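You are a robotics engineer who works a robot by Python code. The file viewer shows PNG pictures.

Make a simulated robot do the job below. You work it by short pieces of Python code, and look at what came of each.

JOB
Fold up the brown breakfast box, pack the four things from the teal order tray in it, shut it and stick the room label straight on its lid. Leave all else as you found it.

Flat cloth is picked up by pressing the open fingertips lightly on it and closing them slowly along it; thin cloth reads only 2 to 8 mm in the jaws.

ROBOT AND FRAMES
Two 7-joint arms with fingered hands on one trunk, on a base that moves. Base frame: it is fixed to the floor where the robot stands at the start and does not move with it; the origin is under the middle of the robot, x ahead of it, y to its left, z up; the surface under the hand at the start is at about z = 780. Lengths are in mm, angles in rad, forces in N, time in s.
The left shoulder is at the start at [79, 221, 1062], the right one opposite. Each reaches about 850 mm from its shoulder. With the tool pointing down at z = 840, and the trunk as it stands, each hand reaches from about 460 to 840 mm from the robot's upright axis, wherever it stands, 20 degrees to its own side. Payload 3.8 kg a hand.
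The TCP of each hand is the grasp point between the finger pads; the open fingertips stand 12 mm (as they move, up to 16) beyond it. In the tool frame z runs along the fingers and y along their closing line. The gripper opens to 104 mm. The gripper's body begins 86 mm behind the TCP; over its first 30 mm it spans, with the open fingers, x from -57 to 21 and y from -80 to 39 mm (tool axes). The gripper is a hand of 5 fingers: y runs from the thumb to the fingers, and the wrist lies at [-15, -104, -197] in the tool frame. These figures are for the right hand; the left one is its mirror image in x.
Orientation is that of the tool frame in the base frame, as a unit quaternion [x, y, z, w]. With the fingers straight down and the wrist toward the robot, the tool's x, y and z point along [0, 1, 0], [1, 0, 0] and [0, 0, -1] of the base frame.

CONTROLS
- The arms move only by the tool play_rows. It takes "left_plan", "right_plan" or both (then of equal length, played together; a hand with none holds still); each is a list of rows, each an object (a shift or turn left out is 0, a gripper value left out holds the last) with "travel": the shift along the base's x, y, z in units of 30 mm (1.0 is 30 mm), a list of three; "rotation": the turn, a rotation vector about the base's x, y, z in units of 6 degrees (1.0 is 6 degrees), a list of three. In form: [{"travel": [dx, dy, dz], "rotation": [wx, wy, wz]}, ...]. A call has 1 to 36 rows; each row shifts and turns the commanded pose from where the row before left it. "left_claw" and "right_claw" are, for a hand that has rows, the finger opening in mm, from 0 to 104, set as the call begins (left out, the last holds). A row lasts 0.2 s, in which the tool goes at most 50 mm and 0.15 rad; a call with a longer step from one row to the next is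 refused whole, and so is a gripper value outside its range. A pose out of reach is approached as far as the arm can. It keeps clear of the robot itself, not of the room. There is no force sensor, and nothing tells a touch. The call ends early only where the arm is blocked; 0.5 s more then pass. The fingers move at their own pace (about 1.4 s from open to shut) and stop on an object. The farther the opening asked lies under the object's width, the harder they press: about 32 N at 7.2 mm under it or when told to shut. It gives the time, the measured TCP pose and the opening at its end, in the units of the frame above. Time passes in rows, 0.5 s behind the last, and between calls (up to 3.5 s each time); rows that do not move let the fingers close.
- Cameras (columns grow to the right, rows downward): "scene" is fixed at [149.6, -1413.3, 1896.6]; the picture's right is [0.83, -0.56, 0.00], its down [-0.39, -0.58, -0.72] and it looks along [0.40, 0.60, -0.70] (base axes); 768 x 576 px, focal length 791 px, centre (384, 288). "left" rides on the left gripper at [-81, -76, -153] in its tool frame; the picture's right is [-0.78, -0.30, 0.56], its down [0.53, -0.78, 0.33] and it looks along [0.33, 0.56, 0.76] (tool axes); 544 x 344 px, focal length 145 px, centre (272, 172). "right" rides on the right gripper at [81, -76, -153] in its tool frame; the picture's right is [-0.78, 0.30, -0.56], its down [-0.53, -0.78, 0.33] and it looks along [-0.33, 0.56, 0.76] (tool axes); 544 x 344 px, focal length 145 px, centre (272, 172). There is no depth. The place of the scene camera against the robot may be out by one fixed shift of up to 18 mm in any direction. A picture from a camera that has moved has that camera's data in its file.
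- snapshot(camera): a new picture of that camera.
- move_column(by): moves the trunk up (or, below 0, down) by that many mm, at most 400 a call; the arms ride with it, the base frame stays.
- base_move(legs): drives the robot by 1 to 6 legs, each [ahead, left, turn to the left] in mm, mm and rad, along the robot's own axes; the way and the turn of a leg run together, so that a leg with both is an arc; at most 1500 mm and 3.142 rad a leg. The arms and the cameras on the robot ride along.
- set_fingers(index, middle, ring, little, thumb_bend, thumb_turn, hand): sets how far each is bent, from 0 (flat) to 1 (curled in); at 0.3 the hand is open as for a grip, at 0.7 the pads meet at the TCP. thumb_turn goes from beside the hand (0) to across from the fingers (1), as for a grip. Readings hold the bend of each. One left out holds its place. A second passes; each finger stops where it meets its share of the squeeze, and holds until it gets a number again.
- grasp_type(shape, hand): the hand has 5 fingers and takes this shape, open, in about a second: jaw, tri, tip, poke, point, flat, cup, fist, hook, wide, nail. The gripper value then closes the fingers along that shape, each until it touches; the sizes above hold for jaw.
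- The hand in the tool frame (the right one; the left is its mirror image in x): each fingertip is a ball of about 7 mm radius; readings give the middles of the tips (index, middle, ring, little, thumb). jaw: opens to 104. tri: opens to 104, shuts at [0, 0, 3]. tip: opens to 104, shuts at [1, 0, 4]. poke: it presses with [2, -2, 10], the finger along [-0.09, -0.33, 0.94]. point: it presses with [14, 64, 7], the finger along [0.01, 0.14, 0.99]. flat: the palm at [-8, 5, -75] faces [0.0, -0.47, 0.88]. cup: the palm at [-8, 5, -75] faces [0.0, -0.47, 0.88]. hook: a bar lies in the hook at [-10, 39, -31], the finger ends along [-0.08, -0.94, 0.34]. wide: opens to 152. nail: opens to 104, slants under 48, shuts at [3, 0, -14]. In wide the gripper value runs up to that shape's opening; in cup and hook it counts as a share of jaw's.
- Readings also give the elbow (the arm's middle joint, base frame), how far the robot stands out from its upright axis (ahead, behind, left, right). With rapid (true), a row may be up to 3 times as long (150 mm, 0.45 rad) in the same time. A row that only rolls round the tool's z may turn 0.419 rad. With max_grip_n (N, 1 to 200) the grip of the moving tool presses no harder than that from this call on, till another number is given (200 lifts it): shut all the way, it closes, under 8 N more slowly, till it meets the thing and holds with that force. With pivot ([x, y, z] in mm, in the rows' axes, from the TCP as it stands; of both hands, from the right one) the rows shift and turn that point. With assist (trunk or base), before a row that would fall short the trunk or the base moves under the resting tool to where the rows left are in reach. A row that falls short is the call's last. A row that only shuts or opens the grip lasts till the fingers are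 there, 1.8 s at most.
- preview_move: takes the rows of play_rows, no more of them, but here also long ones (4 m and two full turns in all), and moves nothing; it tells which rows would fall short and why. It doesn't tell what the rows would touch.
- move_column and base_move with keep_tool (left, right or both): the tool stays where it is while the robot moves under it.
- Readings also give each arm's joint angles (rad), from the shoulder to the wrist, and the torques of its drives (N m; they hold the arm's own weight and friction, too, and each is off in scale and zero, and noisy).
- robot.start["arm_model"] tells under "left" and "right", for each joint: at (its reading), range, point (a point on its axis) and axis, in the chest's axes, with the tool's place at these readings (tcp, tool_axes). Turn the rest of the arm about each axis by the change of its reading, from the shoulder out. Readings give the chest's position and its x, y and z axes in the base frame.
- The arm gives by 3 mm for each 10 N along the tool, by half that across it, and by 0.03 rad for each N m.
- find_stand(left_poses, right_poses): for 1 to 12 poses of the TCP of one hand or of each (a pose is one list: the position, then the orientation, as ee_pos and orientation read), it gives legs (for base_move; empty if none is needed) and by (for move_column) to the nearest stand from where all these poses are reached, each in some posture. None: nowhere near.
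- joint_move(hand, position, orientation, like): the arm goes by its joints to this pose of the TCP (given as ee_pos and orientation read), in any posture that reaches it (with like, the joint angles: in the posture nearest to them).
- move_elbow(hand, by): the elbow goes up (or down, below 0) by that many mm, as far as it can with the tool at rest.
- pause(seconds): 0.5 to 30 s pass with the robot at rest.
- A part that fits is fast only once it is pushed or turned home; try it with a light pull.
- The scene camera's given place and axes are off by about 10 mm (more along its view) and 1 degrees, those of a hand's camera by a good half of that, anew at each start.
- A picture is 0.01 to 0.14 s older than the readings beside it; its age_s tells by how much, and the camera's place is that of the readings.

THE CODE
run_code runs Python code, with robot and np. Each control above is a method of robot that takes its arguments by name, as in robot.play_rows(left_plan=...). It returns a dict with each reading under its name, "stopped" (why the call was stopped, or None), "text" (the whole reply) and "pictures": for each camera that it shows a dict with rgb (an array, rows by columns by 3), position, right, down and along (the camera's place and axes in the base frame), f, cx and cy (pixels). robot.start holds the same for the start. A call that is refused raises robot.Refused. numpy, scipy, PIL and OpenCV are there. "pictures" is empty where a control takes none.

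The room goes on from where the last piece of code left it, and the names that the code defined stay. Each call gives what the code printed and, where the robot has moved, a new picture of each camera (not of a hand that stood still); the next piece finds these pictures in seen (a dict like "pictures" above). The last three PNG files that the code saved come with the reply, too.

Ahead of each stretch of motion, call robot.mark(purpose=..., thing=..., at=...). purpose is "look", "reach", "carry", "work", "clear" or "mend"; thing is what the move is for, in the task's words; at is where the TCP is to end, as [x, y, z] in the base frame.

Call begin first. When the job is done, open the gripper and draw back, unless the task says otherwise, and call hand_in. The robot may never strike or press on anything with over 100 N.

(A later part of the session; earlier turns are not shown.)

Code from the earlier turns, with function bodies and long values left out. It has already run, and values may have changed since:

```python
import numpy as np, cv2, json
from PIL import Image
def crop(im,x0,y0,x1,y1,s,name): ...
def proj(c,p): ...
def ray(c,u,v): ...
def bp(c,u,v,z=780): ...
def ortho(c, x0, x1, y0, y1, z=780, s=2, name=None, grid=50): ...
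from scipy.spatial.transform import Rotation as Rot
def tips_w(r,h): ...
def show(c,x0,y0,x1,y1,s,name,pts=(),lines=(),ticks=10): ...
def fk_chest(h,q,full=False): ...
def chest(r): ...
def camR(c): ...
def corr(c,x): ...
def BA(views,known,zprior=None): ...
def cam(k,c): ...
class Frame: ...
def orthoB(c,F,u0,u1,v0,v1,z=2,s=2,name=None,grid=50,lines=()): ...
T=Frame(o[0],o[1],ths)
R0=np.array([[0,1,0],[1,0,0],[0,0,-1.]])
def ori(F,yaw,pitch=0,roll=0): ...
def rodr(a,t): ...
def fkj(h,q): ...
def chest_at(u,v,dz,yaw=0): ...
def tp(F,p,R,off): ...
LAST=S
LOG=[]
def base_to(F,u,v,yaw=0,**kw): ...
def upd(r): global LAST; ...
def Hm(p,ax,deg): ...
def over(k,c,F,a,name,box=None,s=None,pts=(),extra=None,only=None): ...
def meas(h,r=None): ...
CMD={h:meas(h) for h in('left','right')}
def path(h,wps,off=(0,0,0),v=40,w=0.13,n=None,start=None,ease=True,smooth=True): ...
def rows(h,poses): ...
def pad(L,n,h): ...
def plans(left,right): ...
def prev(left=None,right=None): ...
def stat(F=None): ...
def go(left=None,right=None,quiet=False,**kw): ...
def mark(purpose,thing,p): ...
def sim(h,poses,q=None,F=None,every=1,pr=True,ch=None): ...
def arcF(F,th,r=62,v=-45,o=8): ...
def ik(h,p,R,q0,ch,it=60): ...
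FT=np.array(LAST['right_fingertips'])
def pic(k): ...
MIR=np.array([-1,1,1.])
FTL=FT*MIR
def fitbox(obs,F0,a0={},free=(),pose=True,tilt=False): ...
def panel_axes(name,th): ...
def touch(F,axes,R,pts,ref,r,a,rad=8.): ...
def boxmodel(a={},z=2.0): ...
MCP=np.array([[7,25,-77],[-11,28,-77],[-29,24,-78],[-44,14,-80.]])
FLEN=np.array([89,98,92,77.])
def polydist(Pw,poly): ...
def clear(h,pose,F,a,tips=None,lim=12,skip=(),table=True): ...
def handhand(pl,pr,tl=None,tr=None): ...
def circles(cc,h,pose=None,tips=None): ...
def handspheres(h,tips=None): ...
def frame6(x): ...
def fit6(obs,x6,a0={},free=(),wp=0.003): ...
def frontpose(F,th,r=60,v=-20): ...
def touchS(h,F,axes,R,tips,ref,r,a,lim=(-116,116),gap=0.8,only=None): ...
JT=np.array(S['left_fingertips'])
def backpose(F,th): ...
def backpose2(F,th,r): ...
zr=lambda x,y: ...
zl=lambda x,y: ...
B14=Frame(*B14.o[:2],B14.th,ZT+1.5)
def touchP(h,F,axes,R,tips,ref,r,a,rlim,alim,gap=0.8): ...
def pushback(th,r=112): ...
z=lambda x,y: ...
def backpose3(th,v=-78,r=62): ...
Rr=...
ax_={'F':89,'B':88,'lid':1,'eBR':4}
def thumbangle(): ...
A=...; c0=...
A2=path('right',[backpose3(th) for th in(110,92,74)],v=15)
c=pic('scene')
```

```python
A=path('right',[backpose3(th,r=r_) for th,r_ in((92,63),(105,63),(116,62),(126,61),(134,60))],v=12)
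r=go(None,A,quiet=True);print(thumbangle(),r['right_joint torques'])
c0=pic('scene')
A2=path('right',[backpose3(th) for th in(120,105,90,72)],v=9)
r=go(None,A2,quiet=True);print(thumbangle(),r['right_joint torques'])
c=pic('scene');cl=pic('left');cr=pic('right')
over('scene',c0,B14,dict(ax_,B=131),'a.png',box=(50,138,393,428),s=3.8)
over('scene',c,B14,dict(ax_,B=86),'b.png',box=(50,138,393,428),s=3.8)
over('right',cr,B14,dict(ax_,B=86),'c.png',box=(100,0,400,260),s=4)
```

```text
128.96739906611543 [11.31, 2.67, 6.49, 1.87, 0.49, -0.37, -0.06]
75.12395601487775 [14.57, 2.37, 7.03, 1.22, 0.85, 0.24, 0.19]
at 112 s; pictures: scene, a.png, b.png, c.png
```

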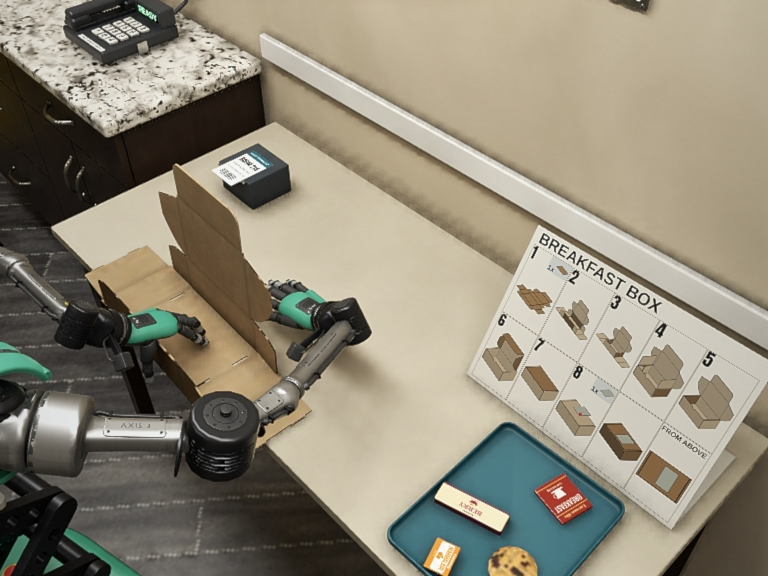

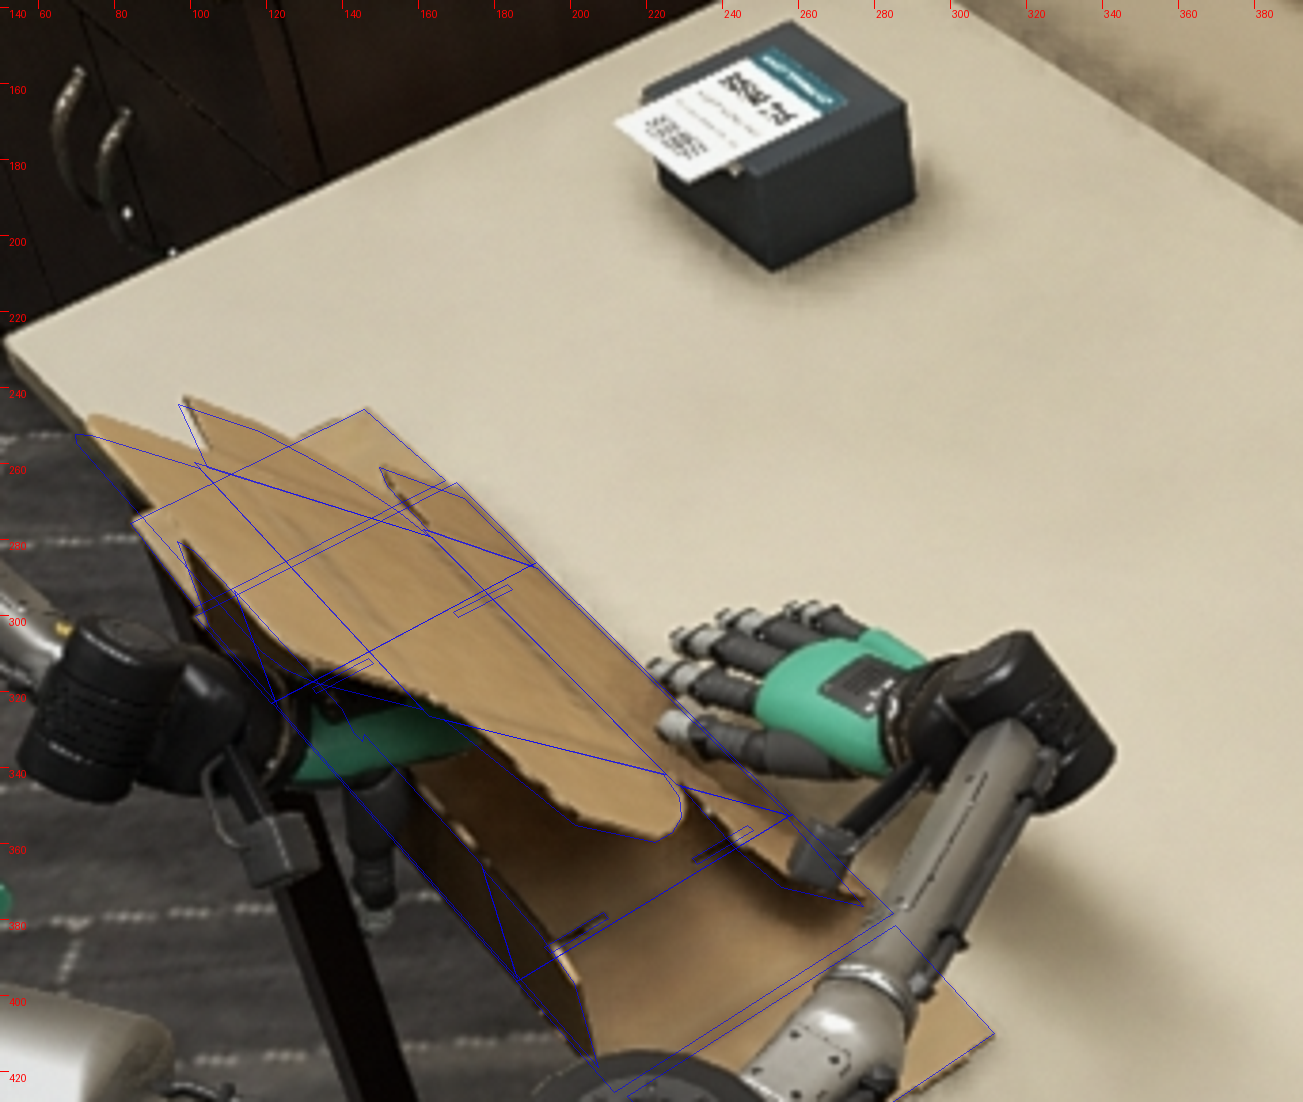

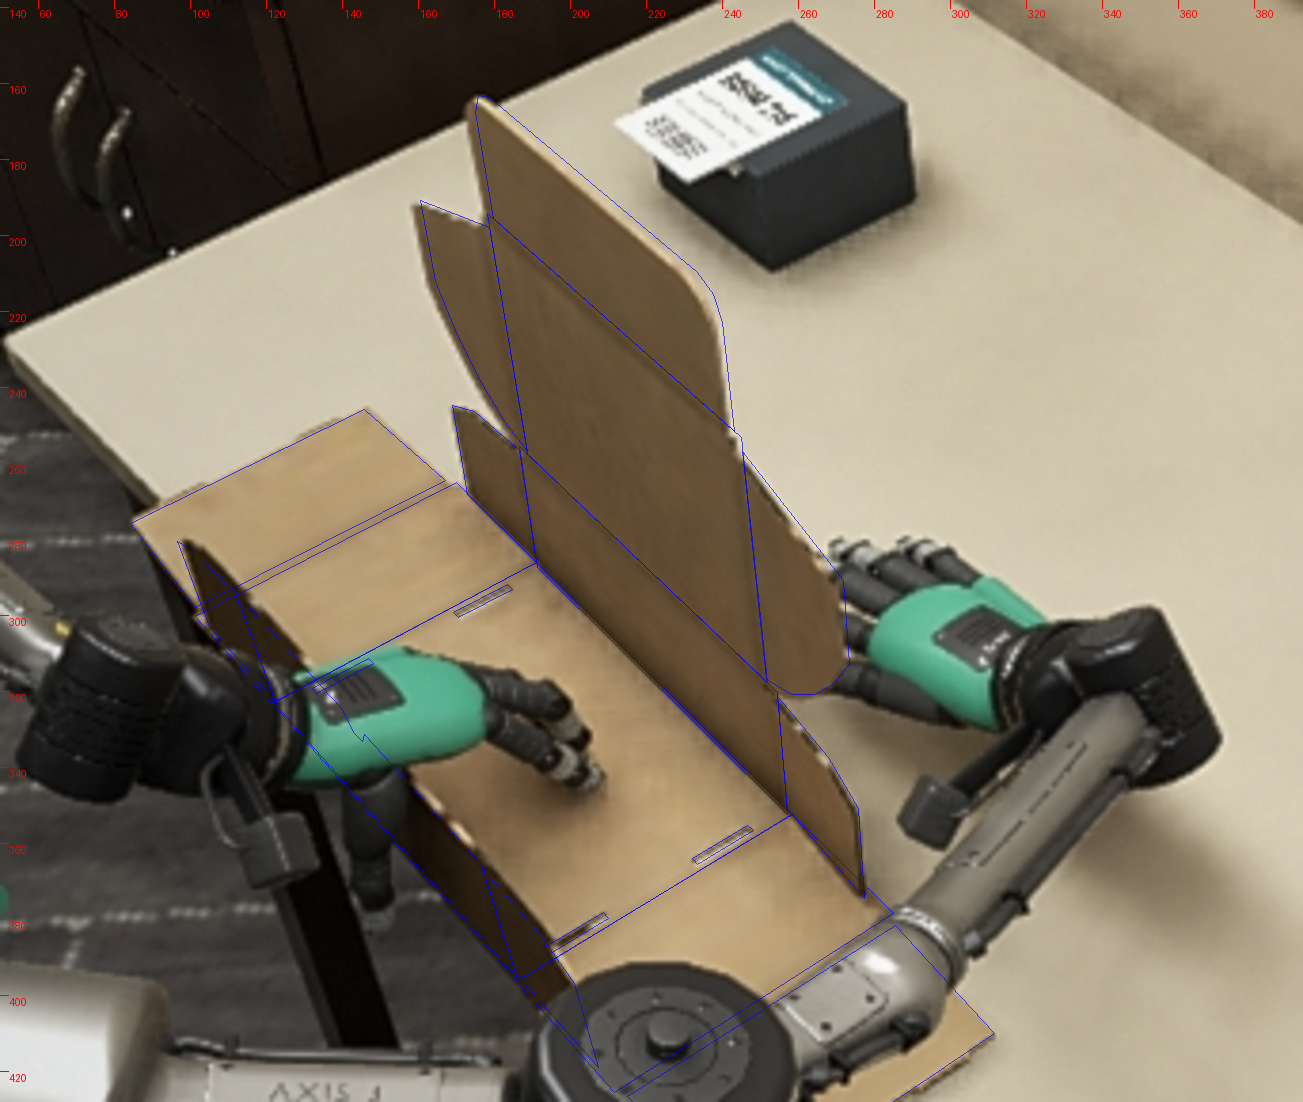

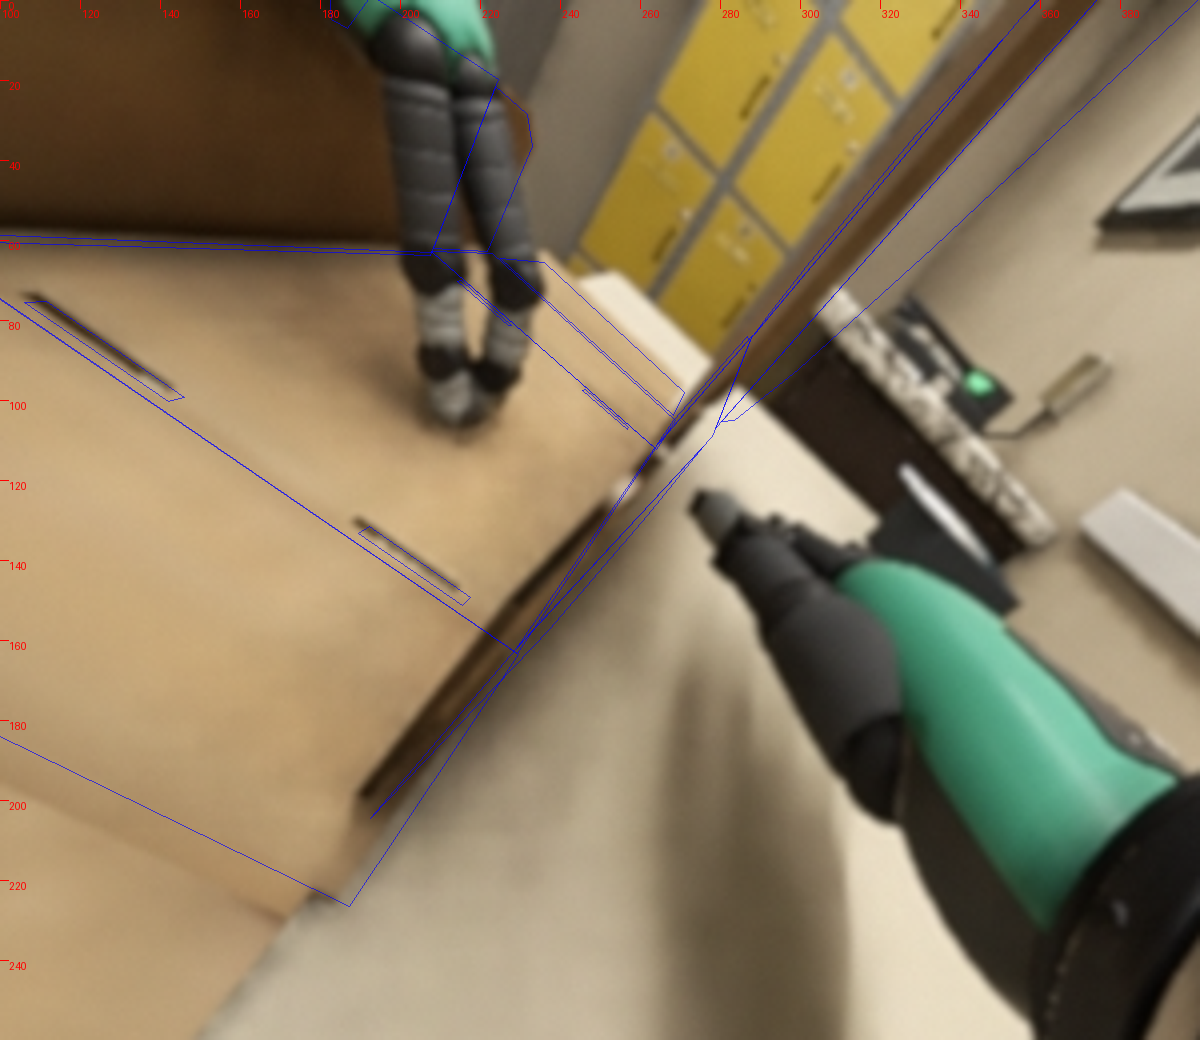

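```python
stat()
```

```text
left tcp [ -8.2 -24.7   3.2] err [ 0.5 -0.8  7.6] rot [-0.1 -1.8 -0. ] w 98.2 bend [0.3, 0.3, 0.3, 0.3, 0.34, 0.97] 
   q [1.44, 0.187, -1.6, 1.962, 0.379, -1.546, 1.48] elb [-186.  323.  174.] 
   tips [[50.1, -33.0, 10.2], [50.5, -16.6, 9.3], [51.0, -0.5, 11.4], [46.0, 16.6, 31.3], [-66.2, -23.0, -8.5]]
right tcp [ 181.4 -113.8   -4.8] err [-0.4 -2.4 -0.1] rot [-0.1 -0.3 -0.3] w 0.1 bend [0.0, 0.0, 0.0, 0.0, 0.32, 0.0] 
   q [1.403, 0.949, -1.325, 1.094, 2.428, -1.173, -1.546] elb [-112. -371.  210.] 
   tips [[168.2, -31.2, 51.2], [190.1, -20.1, 49.5], [212.4, -29.7, 51.7], [235.0, -54.5, 56.4], [137.8, -78.3, 58.5]]
at 112 s; pictures: none, as the robot has not moved
```

```python
print(FT,FTL,JT)
A={'F':90,'B':86.5,'lid':1,'eBR':4}
sc=robot.snapshot(camera='scene')['pictures']['scene']
over('scene',sc,B14,A,'a.png',box=(50,138,393,428),s=3.8)
Image.fromarray(np.asarray(sc['rgb']).astype(np.uint8)).resize((1344,1008),Image.BICUBIC).save('b.png')
```

```text
[[ 10.8  93.7 -21.5]
 [-10.9 106.  -19. ]
 [-33.6  97.9 -24.2]
 [-53.8  73.6 -33.6]
 [ 39.4  56.4 -46.9]] [[-10.8  93.7 -21.5]
 [ 10.9 106.  -19. ]
 [ 33.6  97.9 -24.2]
 [ 53.8  73.6 -33.6]
 [-39.4  56.4 -46.9]] [[ -6.2  57.5   2.3]
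 [ 10.2  58.6   3.8]
 [ 27.7  60.   -0.3]
 [ 42.9  57.4 -19.1]
 [ -0.7 -58.4   2.3]]
at 112 s; pictures: a.png, b.png
```

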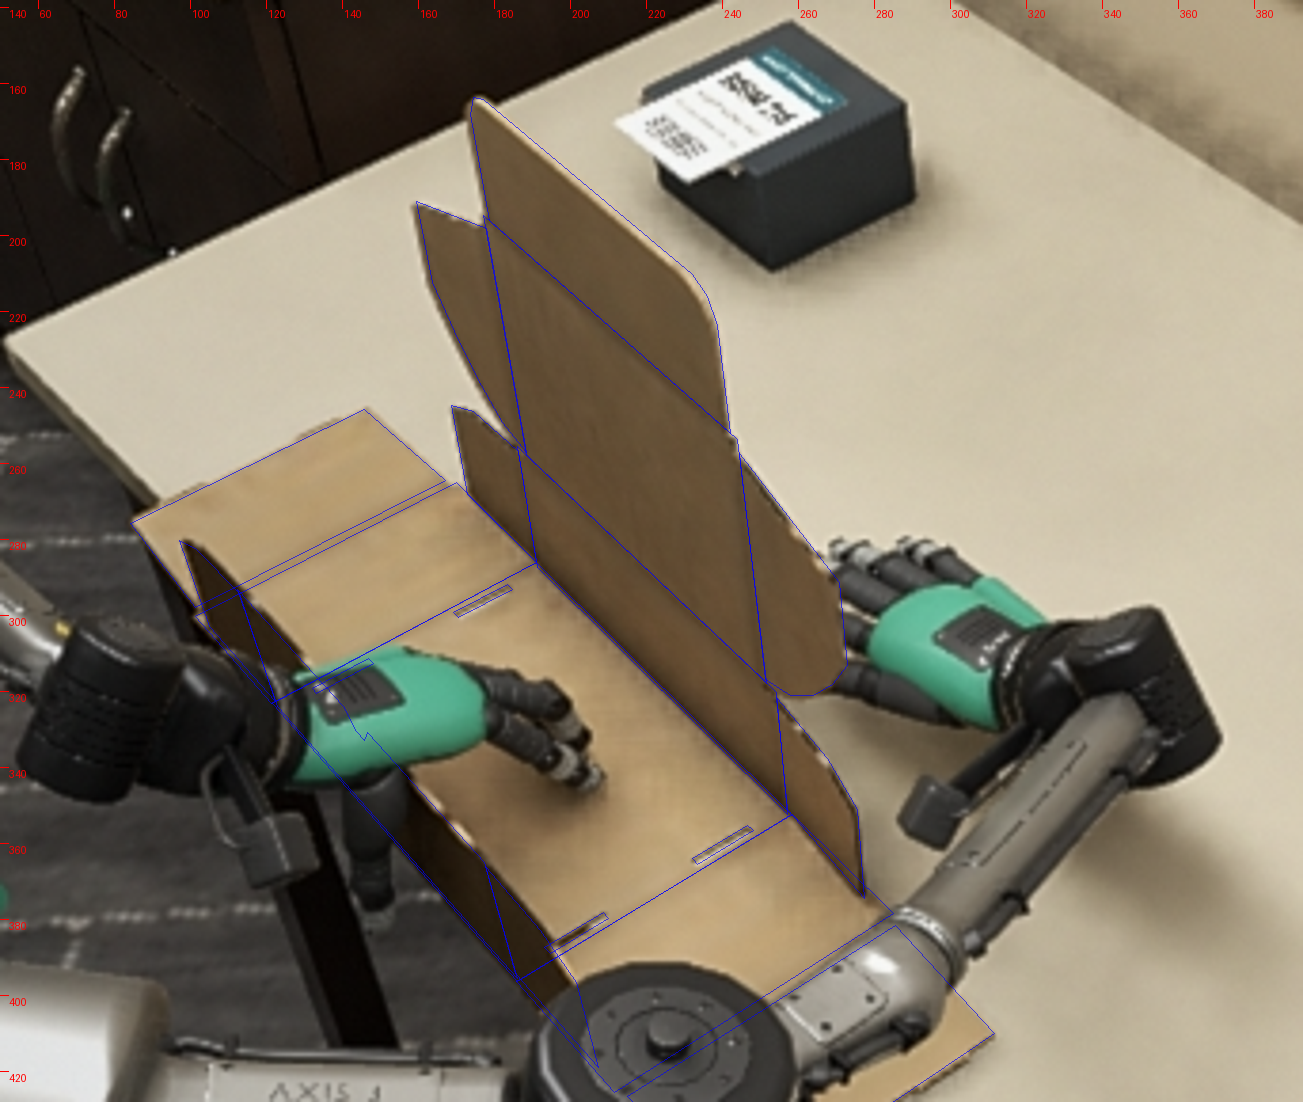

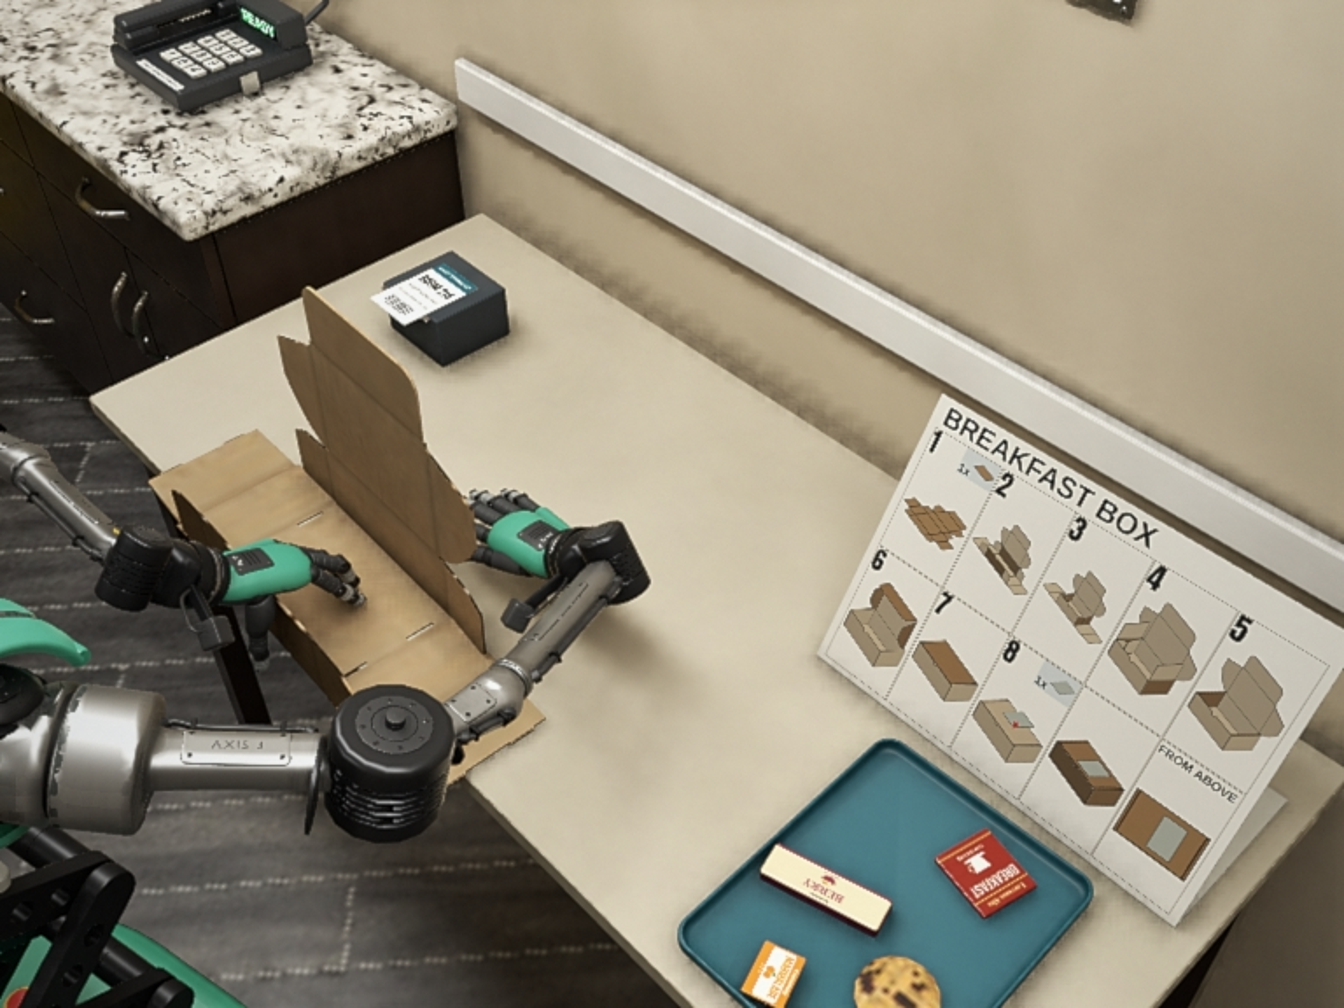

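```python
print(MCP,FLEN)
B=B14
def ear_axes(wall,s,b,du=0):
    t=np.radians(b);g=1 if wall=='B' else -1
    return np.array([g*77+du,s*115.5,0.]),np.array([-g*np.sin(t),s*np.cos(t),0]),np.array([-g*np.cos(t),-s*np.sin(t),0]),np.array([0,0,1.])
def contact(h,F,pose,axes,tips,rl=(0,71),al=(3.5,70)):
    hh,d,n,ax=axes;nm,C,rr=handspheres(h,tips);Q=F.l(pose[0]+C@pose[1].T)-hh
    D=Q@d;A_=Q@ax;ex=np.hypot(np.maximum(0,np.maximum(al[0]-A_,A_-al[1])),np.maximum(0,np.maximum(rl[0]-D,D-rl[1])))
    g=np.hypot(ex,Q@n)-rr;o=np.argsort(g)[:3]
    return ' '.join('%s r%.0f z%.0f g%.1f|'%(nm[i],D[i],A_[i],g[i]) for i in o)
def earpose(h,F,wall,b,du=0,pitch=-8,z=20,y0=None,y1=None,gap=0.8):
    s=1 if h=='left' else -1;tips=FTL if h=='left' else FT
    if wall=='B': yaw=np.interp(b,[0,136],[y0 or 112,y1 or 52])
    else: yaw=np.interp(b,[0,136],[y0 or 68,y1 or 122])
    R=ori(F,-s*yaw,pitch,0)
    r=np.interp(b,[0,45,75,100,136],[44,38,45,53,56])
    return touchP(h,F,ear_axes(wall,s,b,du),R,tips,tips[1],r,z,(0,71),(3.5,70),gap=gap)
print(Rot.from_matrix(B.R.T@CMD['right'][1]@R0.T).as_euler('ZYX',degrees=True))
for b in [0,15,30,45,60,75,90,105,120,136]:
    p=earpose('right',B,'B',b,du=1)
    print(b,B.l(p[0]+p[1]@FT[1]).round(),contact('right',B,p,ear_axes('B',-1,b,1),FT),'\n    ',clear('right',p,B,dict(A,eBR=b),FT,skip=('eBR',)),handhand(CMD['left'],p,tr=FT))
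for b in [0,15,30,45,60,75,90,105,120,136]:
    p=earpose('right',B,'F',b)
    print(b,B.l(p[0]+p[1]@FT[1]).round(),contact('right',B,p,ear_axes('F',-1,b,0),FT),'\n    ',clear('right',p,B,dict(A,eBR=92,eFR=b),FT,skip=('eFR',)),handhand(CMD['left'],p,tr=FT))
```

```text
[[  7.  25. -77.]
 [-11.  28. -77.]
 [-29.  24. -78.]
 [-44.  14. -80.]] [89. 98. 92. 77.]
[ 93.4 -20.2   0. ]
0 [ 101. -159.   20.] idxT r63 z24 g0.8| idx r69 z35 g3.4| idx r76 z45 g7.2| 
      idx/midT:139
15 [  87. -161.   20.] idxT r63 z24 g0.8| idx r69 z35 g4.3| idx r75 z45 g8.6| 
      idx/midT:132
30 [  73. -159.   20.] idxT r63 z24 g0.8| idx r68 z35 g5.1| idx r73 z45 g9.9| 
     midT/OR:11 idx/midT:123
45 [  61. -152.   20.] idxT r62 z24 g0.8| idx r66 z35 g5.8| midT r38 z20 g6.9| 
     midT/OR:11 idx/midT:112
60 [  47. -145.   20.] idxT r66 z24 g0.8| midT r41 z20 g3.3| idx r70 z35 g6.4| 
     midT/OR:11 idx/midT:100
75 [  37. -135.   20.] midT r45 z20 g0.8| idxT r70 z24 g1.9| mid r49 z32 g7.5| 
     midT/OR:11 idx/midT:87
90 [  28. -123.   20.] midT r50 z20 g0.8| idxT r74 z24 g5.8| mid r52 z32 g7.9| 
     midT/OR:11 midT/floor:12 idx/midT:74
105 [  24. -109.   20.] midT r53 z20 g0.8| mid r55 z32 g8.2| idxT r77 z24 g10.0| 
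     midT/floor:11 idx/idxT:58
120 [ 27. -95.  20.] midT r55 z20 g0.8| mid r55 z32 g8.3| ringT r32 z26 g8.5| 
     midT/floor:11 idx/idxT:41
136 [ 33. -81.  20.] midT r56 z20 g0.8| ringT r33 z26 g4.9| mid r55 z32 g8.2| 
     midT/floor:11 cam/cam:17
0 [-103. -159.   20.] ringT r59 z26 g0.8| ring r66 z37 g3.9| ring r74 z47 g7.5| 
      cam/idx:80
15 [ -89. -162.   20.] ringT r60 z26 g0.8| ring r66 z37 g5.0| ring r73 z47 g9.6| 
      cam/thT:88
30 [ -75. -160.   20.] ringT r60 z26 g0.8| ring r66 z37 g6.0| ring r72 z47 g11.4| 
     midT/OR:11 cam/thT:92
45 [ -62. -154.   20.] ringT r60 z26 g0.8| ring r65 z37 g6.8| midT r38 z20 g10.1| 
     midT/OR:11 cam/thT:96
60 [ -48. -148.   20.] ringT r65 z26 g0.8| midT r41 z20 g6.6| ring r68 z37 g7.5| 
     midT/OR:11 cam/thT:102
75 [ -36. -137.   20.] ringT r69 z26 g0.8| midT r45 z20 g2.9| ring r71 z37 g7.9| 
     midT/OR:11 idx/ringT:88
90 [ -27. -123.   20.] midT r50 z20 g0.8| ringT r74 z26 g2.8| mid r52 z32 g8.1| 
     ringT/eBR:8 midT/OR:11 midT/floor:12 idx/ringT:72
105 [ -23. -109.   20.] midT r53 z20 g0.8| ringT r77 z26 g7.4| mid r54 z32 g8.3| 
     ring/eBR:-2 ringT/eBR:1 litT/eBR:2 lit/eBR:7 midT/floor:11 idx/ringT:56
120 [-26. -95.  20.] midT r55 z20 g0.8| mid r54 z32 g8.3| ringT r77 z26 g10.8| 
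     lit/eBR:-7 ring/eBR:-6 litT/eBR:2 midT/floor:11 idx/ringT:39
136 [-32. -81.  20.] midT r56 z20 g0.8| idxT r32 z24 g7.0| mid r54 z32 g8.1| 
     lit/eBR:-7 ring/eBR:-7 mid/eBR:9 flange/dR:10 palm/dR:10 palm/eBR:11 midT/floor:11 idx/ringT:23
at 112 s; pictures: none, as the robot has not moved
```

```python
FT2=FT.copy();FT2[2]=[-27,22,-28];FT2[3]=[-42,15,-36]   # ring, little curled (guess)
def earpose(h,F,wall,b,du=0,pitch=-8,z=20,y0=None,y1=None,gap=0.8,tips=None):
    s=1 if h=='left' else -1;tips=(FT2*MIR if h=='left' else FT2) if tips is None else tips
    if wall=='B':
        yaw=np.interp(b,[0,136],[y0 or 108,y1 or 56]);r=np.interp(b,[0,45,75,100,136],[44,38,45,53,56])
    else:
        yaw=np.interp(b,[0,136],[y0 or 68,y1 or 112]);r=np.interp(b,[0,45,100,136],[56,56,57,57])
    R=ori(F,-s*yaw,pitch,0)
    return touchP(h,F,ear_axes(wall,s,b,du),R,tips,tips[1],r,z,(0,71),(3.5,70),gap=gap)
def wp(pose,off,v=None):
    a=(pose[0]+pose[1]@off,pose[1]);return a+(v,) if v else a
o=FT[1]
W=[(B.w([145,-125,34]),ori(B,102,-12)),wp(earpose('right',B,'B',0,1,gap=9),o,30)]+[wp(earpose('right',B,'B',b,1),o,16) for b in (15,35,55,75,95,115,126,136)]
Pb=path('right',W,off=o,v=40)
print(len(Pb))
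for p in Pb: print(B.l(p[0]+p[1]@o).round(),clear('right',p,B,A,FT2,lim=14))
prev(right=Pb);sim('right',Pb,every=4);
for b in [0,30,60,90,105,120,136]:
    p=earpose('right',B,'F',b)
    print(b,B.l(p[0]+p[1]@FT[1]).round(),contact('right',B,p,ear_axes('F',-1,b,0),FT2),'\n    ',clear('right',p,B,dict(A,eBR=92,eFR=b),FT2,skip=('eFR',)),handhand(CMD['left'],p,tr=FT2))
```

```text
16
[152. -31.  48.] 
[152. -55.  46.] 
[150. -79.  43.] 
[ 148. -102.   39.] 
[ 145. -126.   34.] 
[ 126. -150.   24.] 
[ 105. -161.   20.] idxT/eBR:6 idx/eBR:8
[  90. -162.   20.] idx/eBR:-7 idxT/eBR:-5 midT/eBR:7 mid/eBR:8
[  74. -159.   20.] mid/eBR:-8 midT/eBR:-7 idx/eBR:10 midT/OR:11 idxT/eBR:13
[  59. -153.   20.] ring/eBR:1 mid/eBR:7 midT/eBR:9 midT/OR:11
[  46. -144.   20.] ring/eBR:8 lit/eBR:10 midT/OR:11
[  35. -132.   20.] midT/OR:11
[  26. -119.   20.] midT/OR:11 midT/floor:11
[  25. -103.   20.] midT/floor:11
[ 30. -88.  20.] midT/floor:11
[ 33. -81.  20.] midT/floor:11
every row is in reach
right fingertips at the last pose, as now bent (base frame): [[418.0, -456.0, 808.0], [442.0, -459.0, 802.0], [459.0, -475.0, 808.0], [469.0, -503.0, 825.0], [374.0, -475.0, 837.0]]
1 0.0 [ 1.43  0.95 -1.33  1.07  2.36 -1.22 -1.52] mg 0.5 j 5 elb [-108. -367.  218.] wr [ 205. -283.  160.]
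5 0.0 [ 1.68  0.98 -1.45  1.09  1.93 -1.48 -1.43] mg 0.52 j 6 elb [-105. -373.  262.] wr [ 214. -290.  253.]
9 0.0 [ 1.55  1.34 -1.41  1.53  2.01 -1.32 -1.32] mg 0.69 j 6 elb [-183. -445.  263.] wr [ 127. -338.  227.]
13 0.0 [ 1.49  1.64 -1.43  2.12  1.78 -0.97 -0.6 ] mg 0.4 j 4 elb [-260. -479.  284.] wr [   2. -288.  227.]
16 0.0 [ 1.46  1.59 -1.41  2.29  1.44 -0.92  0.02] mg 0.22 j 4 elb [-245. -475.  279.] wr [ -34. -227.  227.]
0 [ -85. -171.   20.] midT r56 z20 g0.8| mid r63 z32 g3.3| mid r71 z43 g6.0| 
      cam/thT:90
30 [ -56. -168.   20.] midT r56 z20 g0.8| mid r62 z32 g5.7| mid r68 z43 g11.0| 
     midT/OR:11 cam/thT:100
60 [ -32. -150.   20.] midT r56 z20 g0.8| mid r60 z32 g7.4| mid r64 z43 g14.6| 
     midT/OR:11 idx/midT:102
90 [ -20. -123.   20.] midT r57 z20 g0.8| mid r58 z32 g8.3| idxT r37 z24 g15.2| 
     midT/OR:11 midT/floor:12 idx/midT:73
105 [ -20. -108.   20.] midT r57 z20 g0.8| mid r57 z32 g8.3| idxT r35 z24 g11.5| 
     midT/floor:11 idx/midT:59
120 [-24. -94.  20.] midT r57 z20 g0.8| idxT r33 z24 g7.4| mid r55 z32 g8.1| 
     ring/eBR:9 midT/floor:11 idx/midT:47
136 [-32. -80.  20.] midT r57 z20 g0.8| idxT r32 z24 g2.8| mid r54 z32 g7.6| 
     lit/eBR:-1 ring/eBR:-1 midT/floor:11 idx/midT:39
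at 112 s; pictures: scene
```

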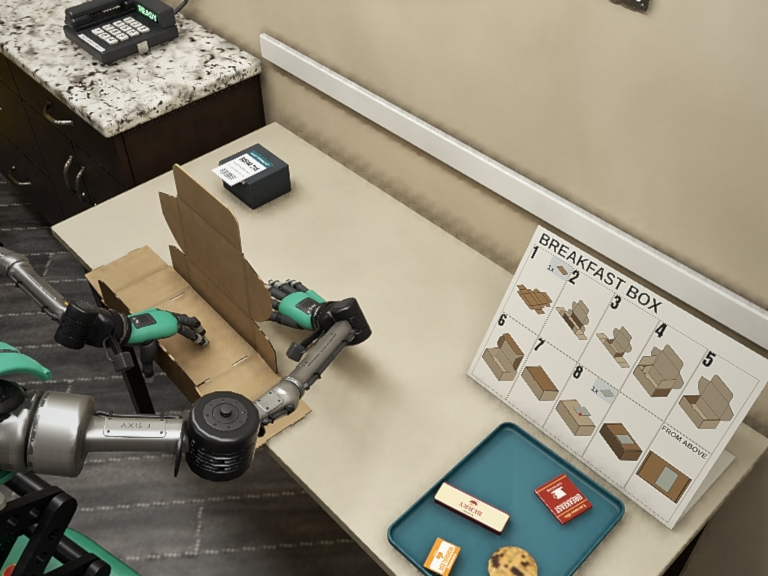

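```python
end=earpose('right',B,'B',136,1)
mark('work','right back ear of the box',end[0])
r=upd(robot.set_fingers(hand='right',ring=0.95,little=0.95))
print(r['right_fingertips'],r['right_bend'])
FT2=np.array(r['right_fingertips']);FT2[[0,1,4]]=FT[[0,1,4]]
Pb=path('right',W,off=o,v=40)
Pr=path('right',[(B.w([26,-98,20]),ori(B,57,-8),11),(B.w([21,-122,20]),ori(B,60,-8),13),(B.w([2,-165,20]),ori(B,66,-8),28)],off=o,start=Pb[-1])
print(len(Pb),len(Pr))
r=go(right=Pb+[Pb[-1]]+Pr)
A.update(eBR=93)
over('scene',pic('scene'),B,A,'a.png',box=(100,230,320,428),s=5.5)
over('right',pic('right'),B,A,'b.png',box=(0,0,544,344),s=2.5)
over('left',pic('left'),B,A,'c.png',box=(0,0,544,344),s=2.5)
```

```text
[[11.3, 97.1, -24.2], [-10.8, 106.5, -18.8], [-30.8, 38.3, 3.2], [-58.7, 32.9, -12.7], [42.6, 56.0, -47.1]] [0.0, 0.0, 0.44, 0.49, 0.33, 0.05]
16 7
left tcp [ -7.7 -24.7   2.9] err [ 1.  -0.8  7.3] rot [-0.2 -1.9 -0.2] w 96.9 bend [0.3, 0.3, 0.3, 0.3, 0.35, 0.97] 
   q [1.45, 0.187, -1.602, 1.963, 0.387, -1.546, 1.484] elb [-184.  321.  175.] 
   tips [[50.6, -33.1, 10.0], [51.0, -16.7, 9.1], [51.6, -0.6, 11.1], [46.6, 16.5, 31.0], [-66.4, -24.5, -8.5]]
right tcp [ -21.6 -253.6   16.5] err [-0.8 -2.4 -0.9] rot [-0.1 -0.2 -0.2] w 40.3 bend [0.0, 0.0, 0.95, 0.95, 0.33, 0.08] 
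   q [1.559, 1.864, -1.532, 2.231, 1.794, -0.927, -0.627] elb [-319. -487.  298.] 
   tips [[10.9, -160.1, 27.2], [35.7, -161.3, 20.4], [-2.9, -271.5, 71.6], [9.8, -275.9, 76.9], [-32.7, -179.1, 55.2]]
at 120 s; pictures: scene, right, a.png, b.png, c.png
```

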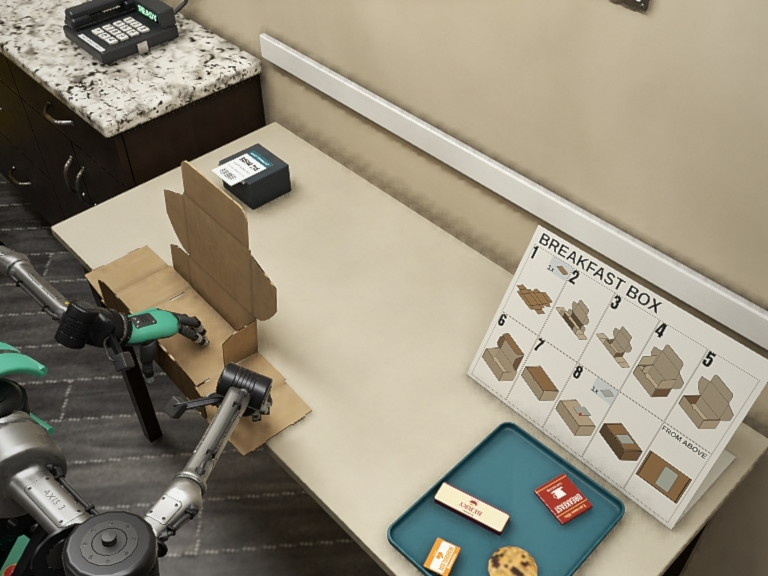

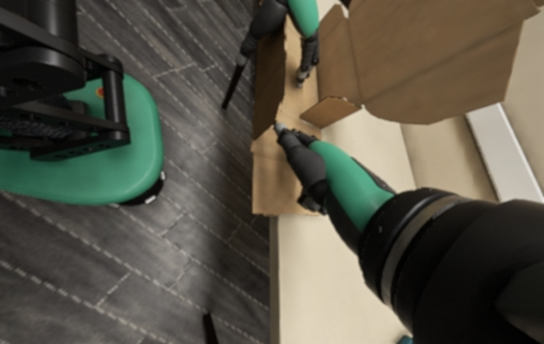

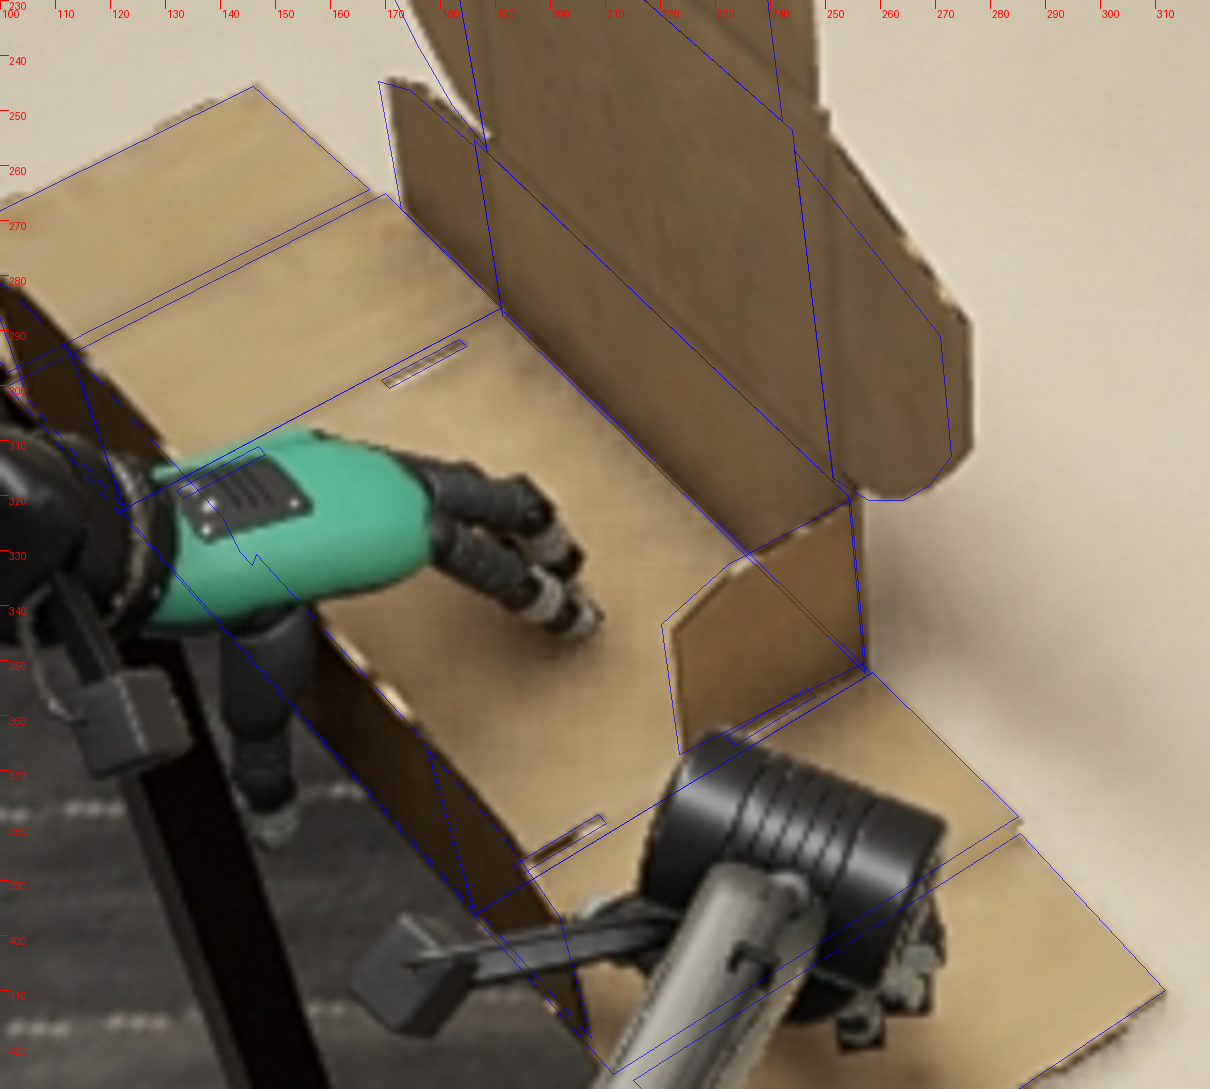

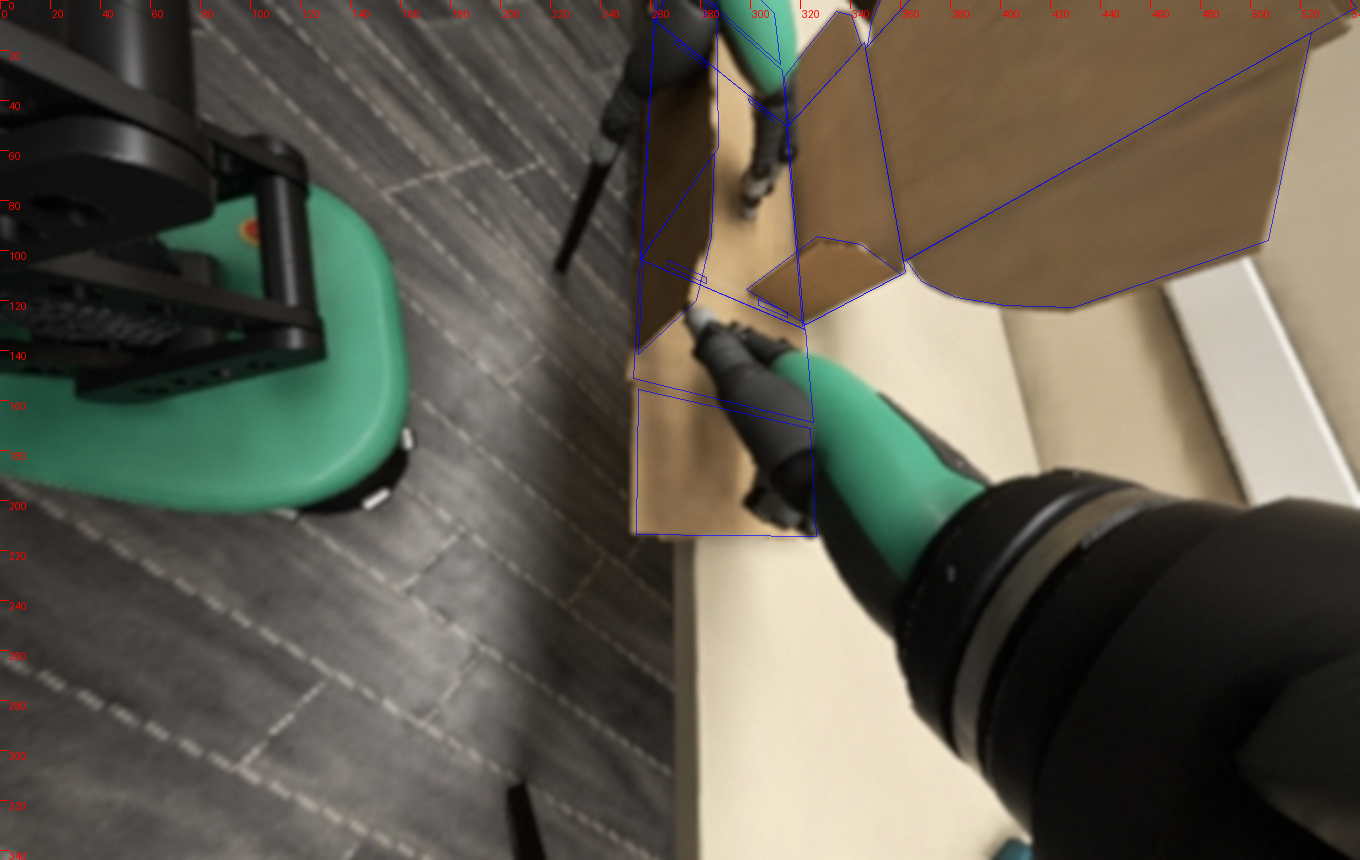

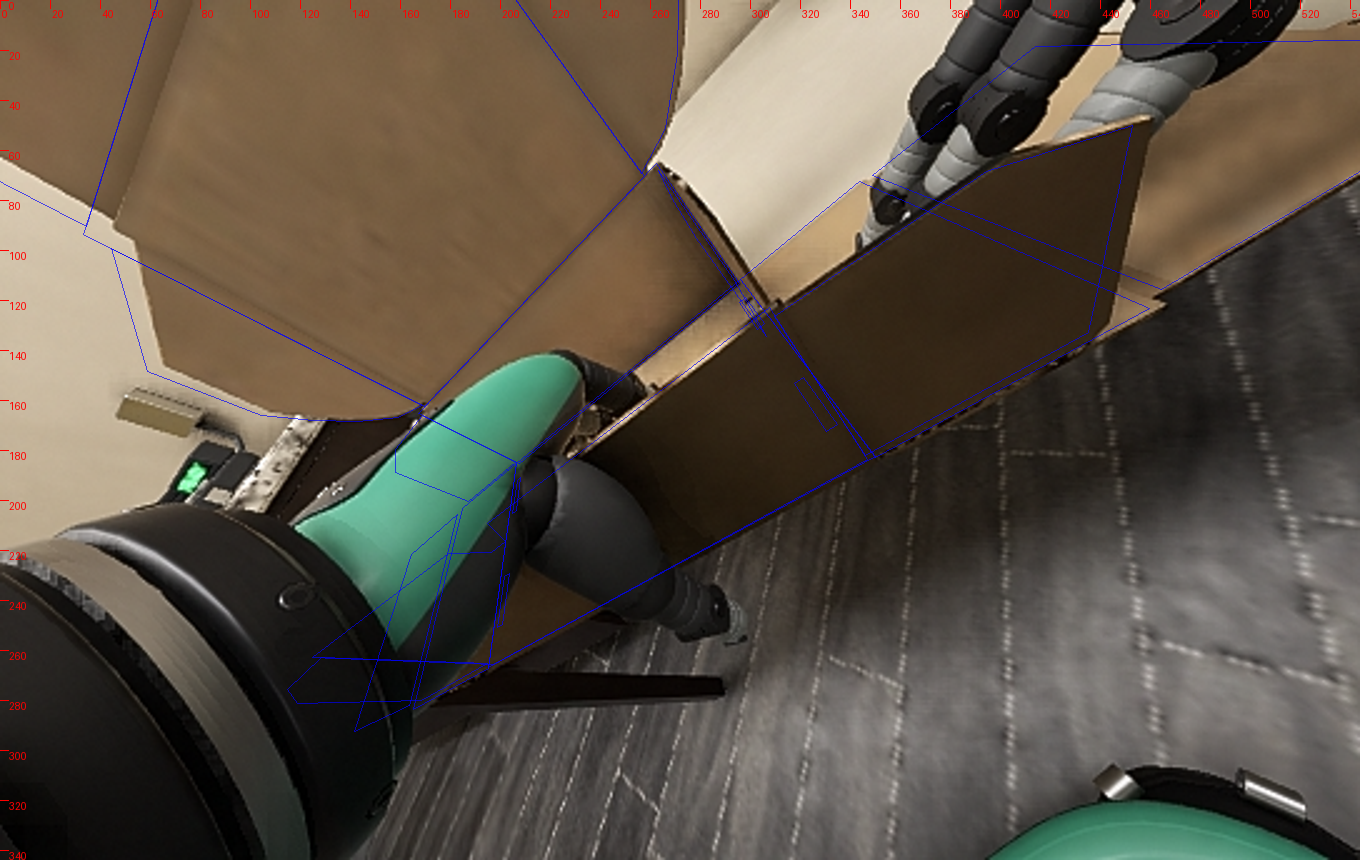

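```python
FT2=np.array(LAST['right_fingertips']);print(FT2)
cs,cr,cl=pic('scene'),pic('right'),pic('left')
A.update(B=84.5,lid=0,eBR=89)
over('scene',cs,B,A,'a.png',box=(140,140,320,400),s=4.5)
over('right',cr,B,A,'b.png',box=(230,0,430,230),s=5)
over('left',cl,B,A,'c.png',box=(200,20,500,220),s=4.5)
```

```text
[[ 12.   95.8 -24.3]
 [-10.8 106.5 -18.8]
 [-24.9 -15.4 -53.4]
 [-38.2 -14.5 -58.8]
 [ 42.6  56.  -47.1]]
at 121 s; pictures: a.png, b.png, c.png
```

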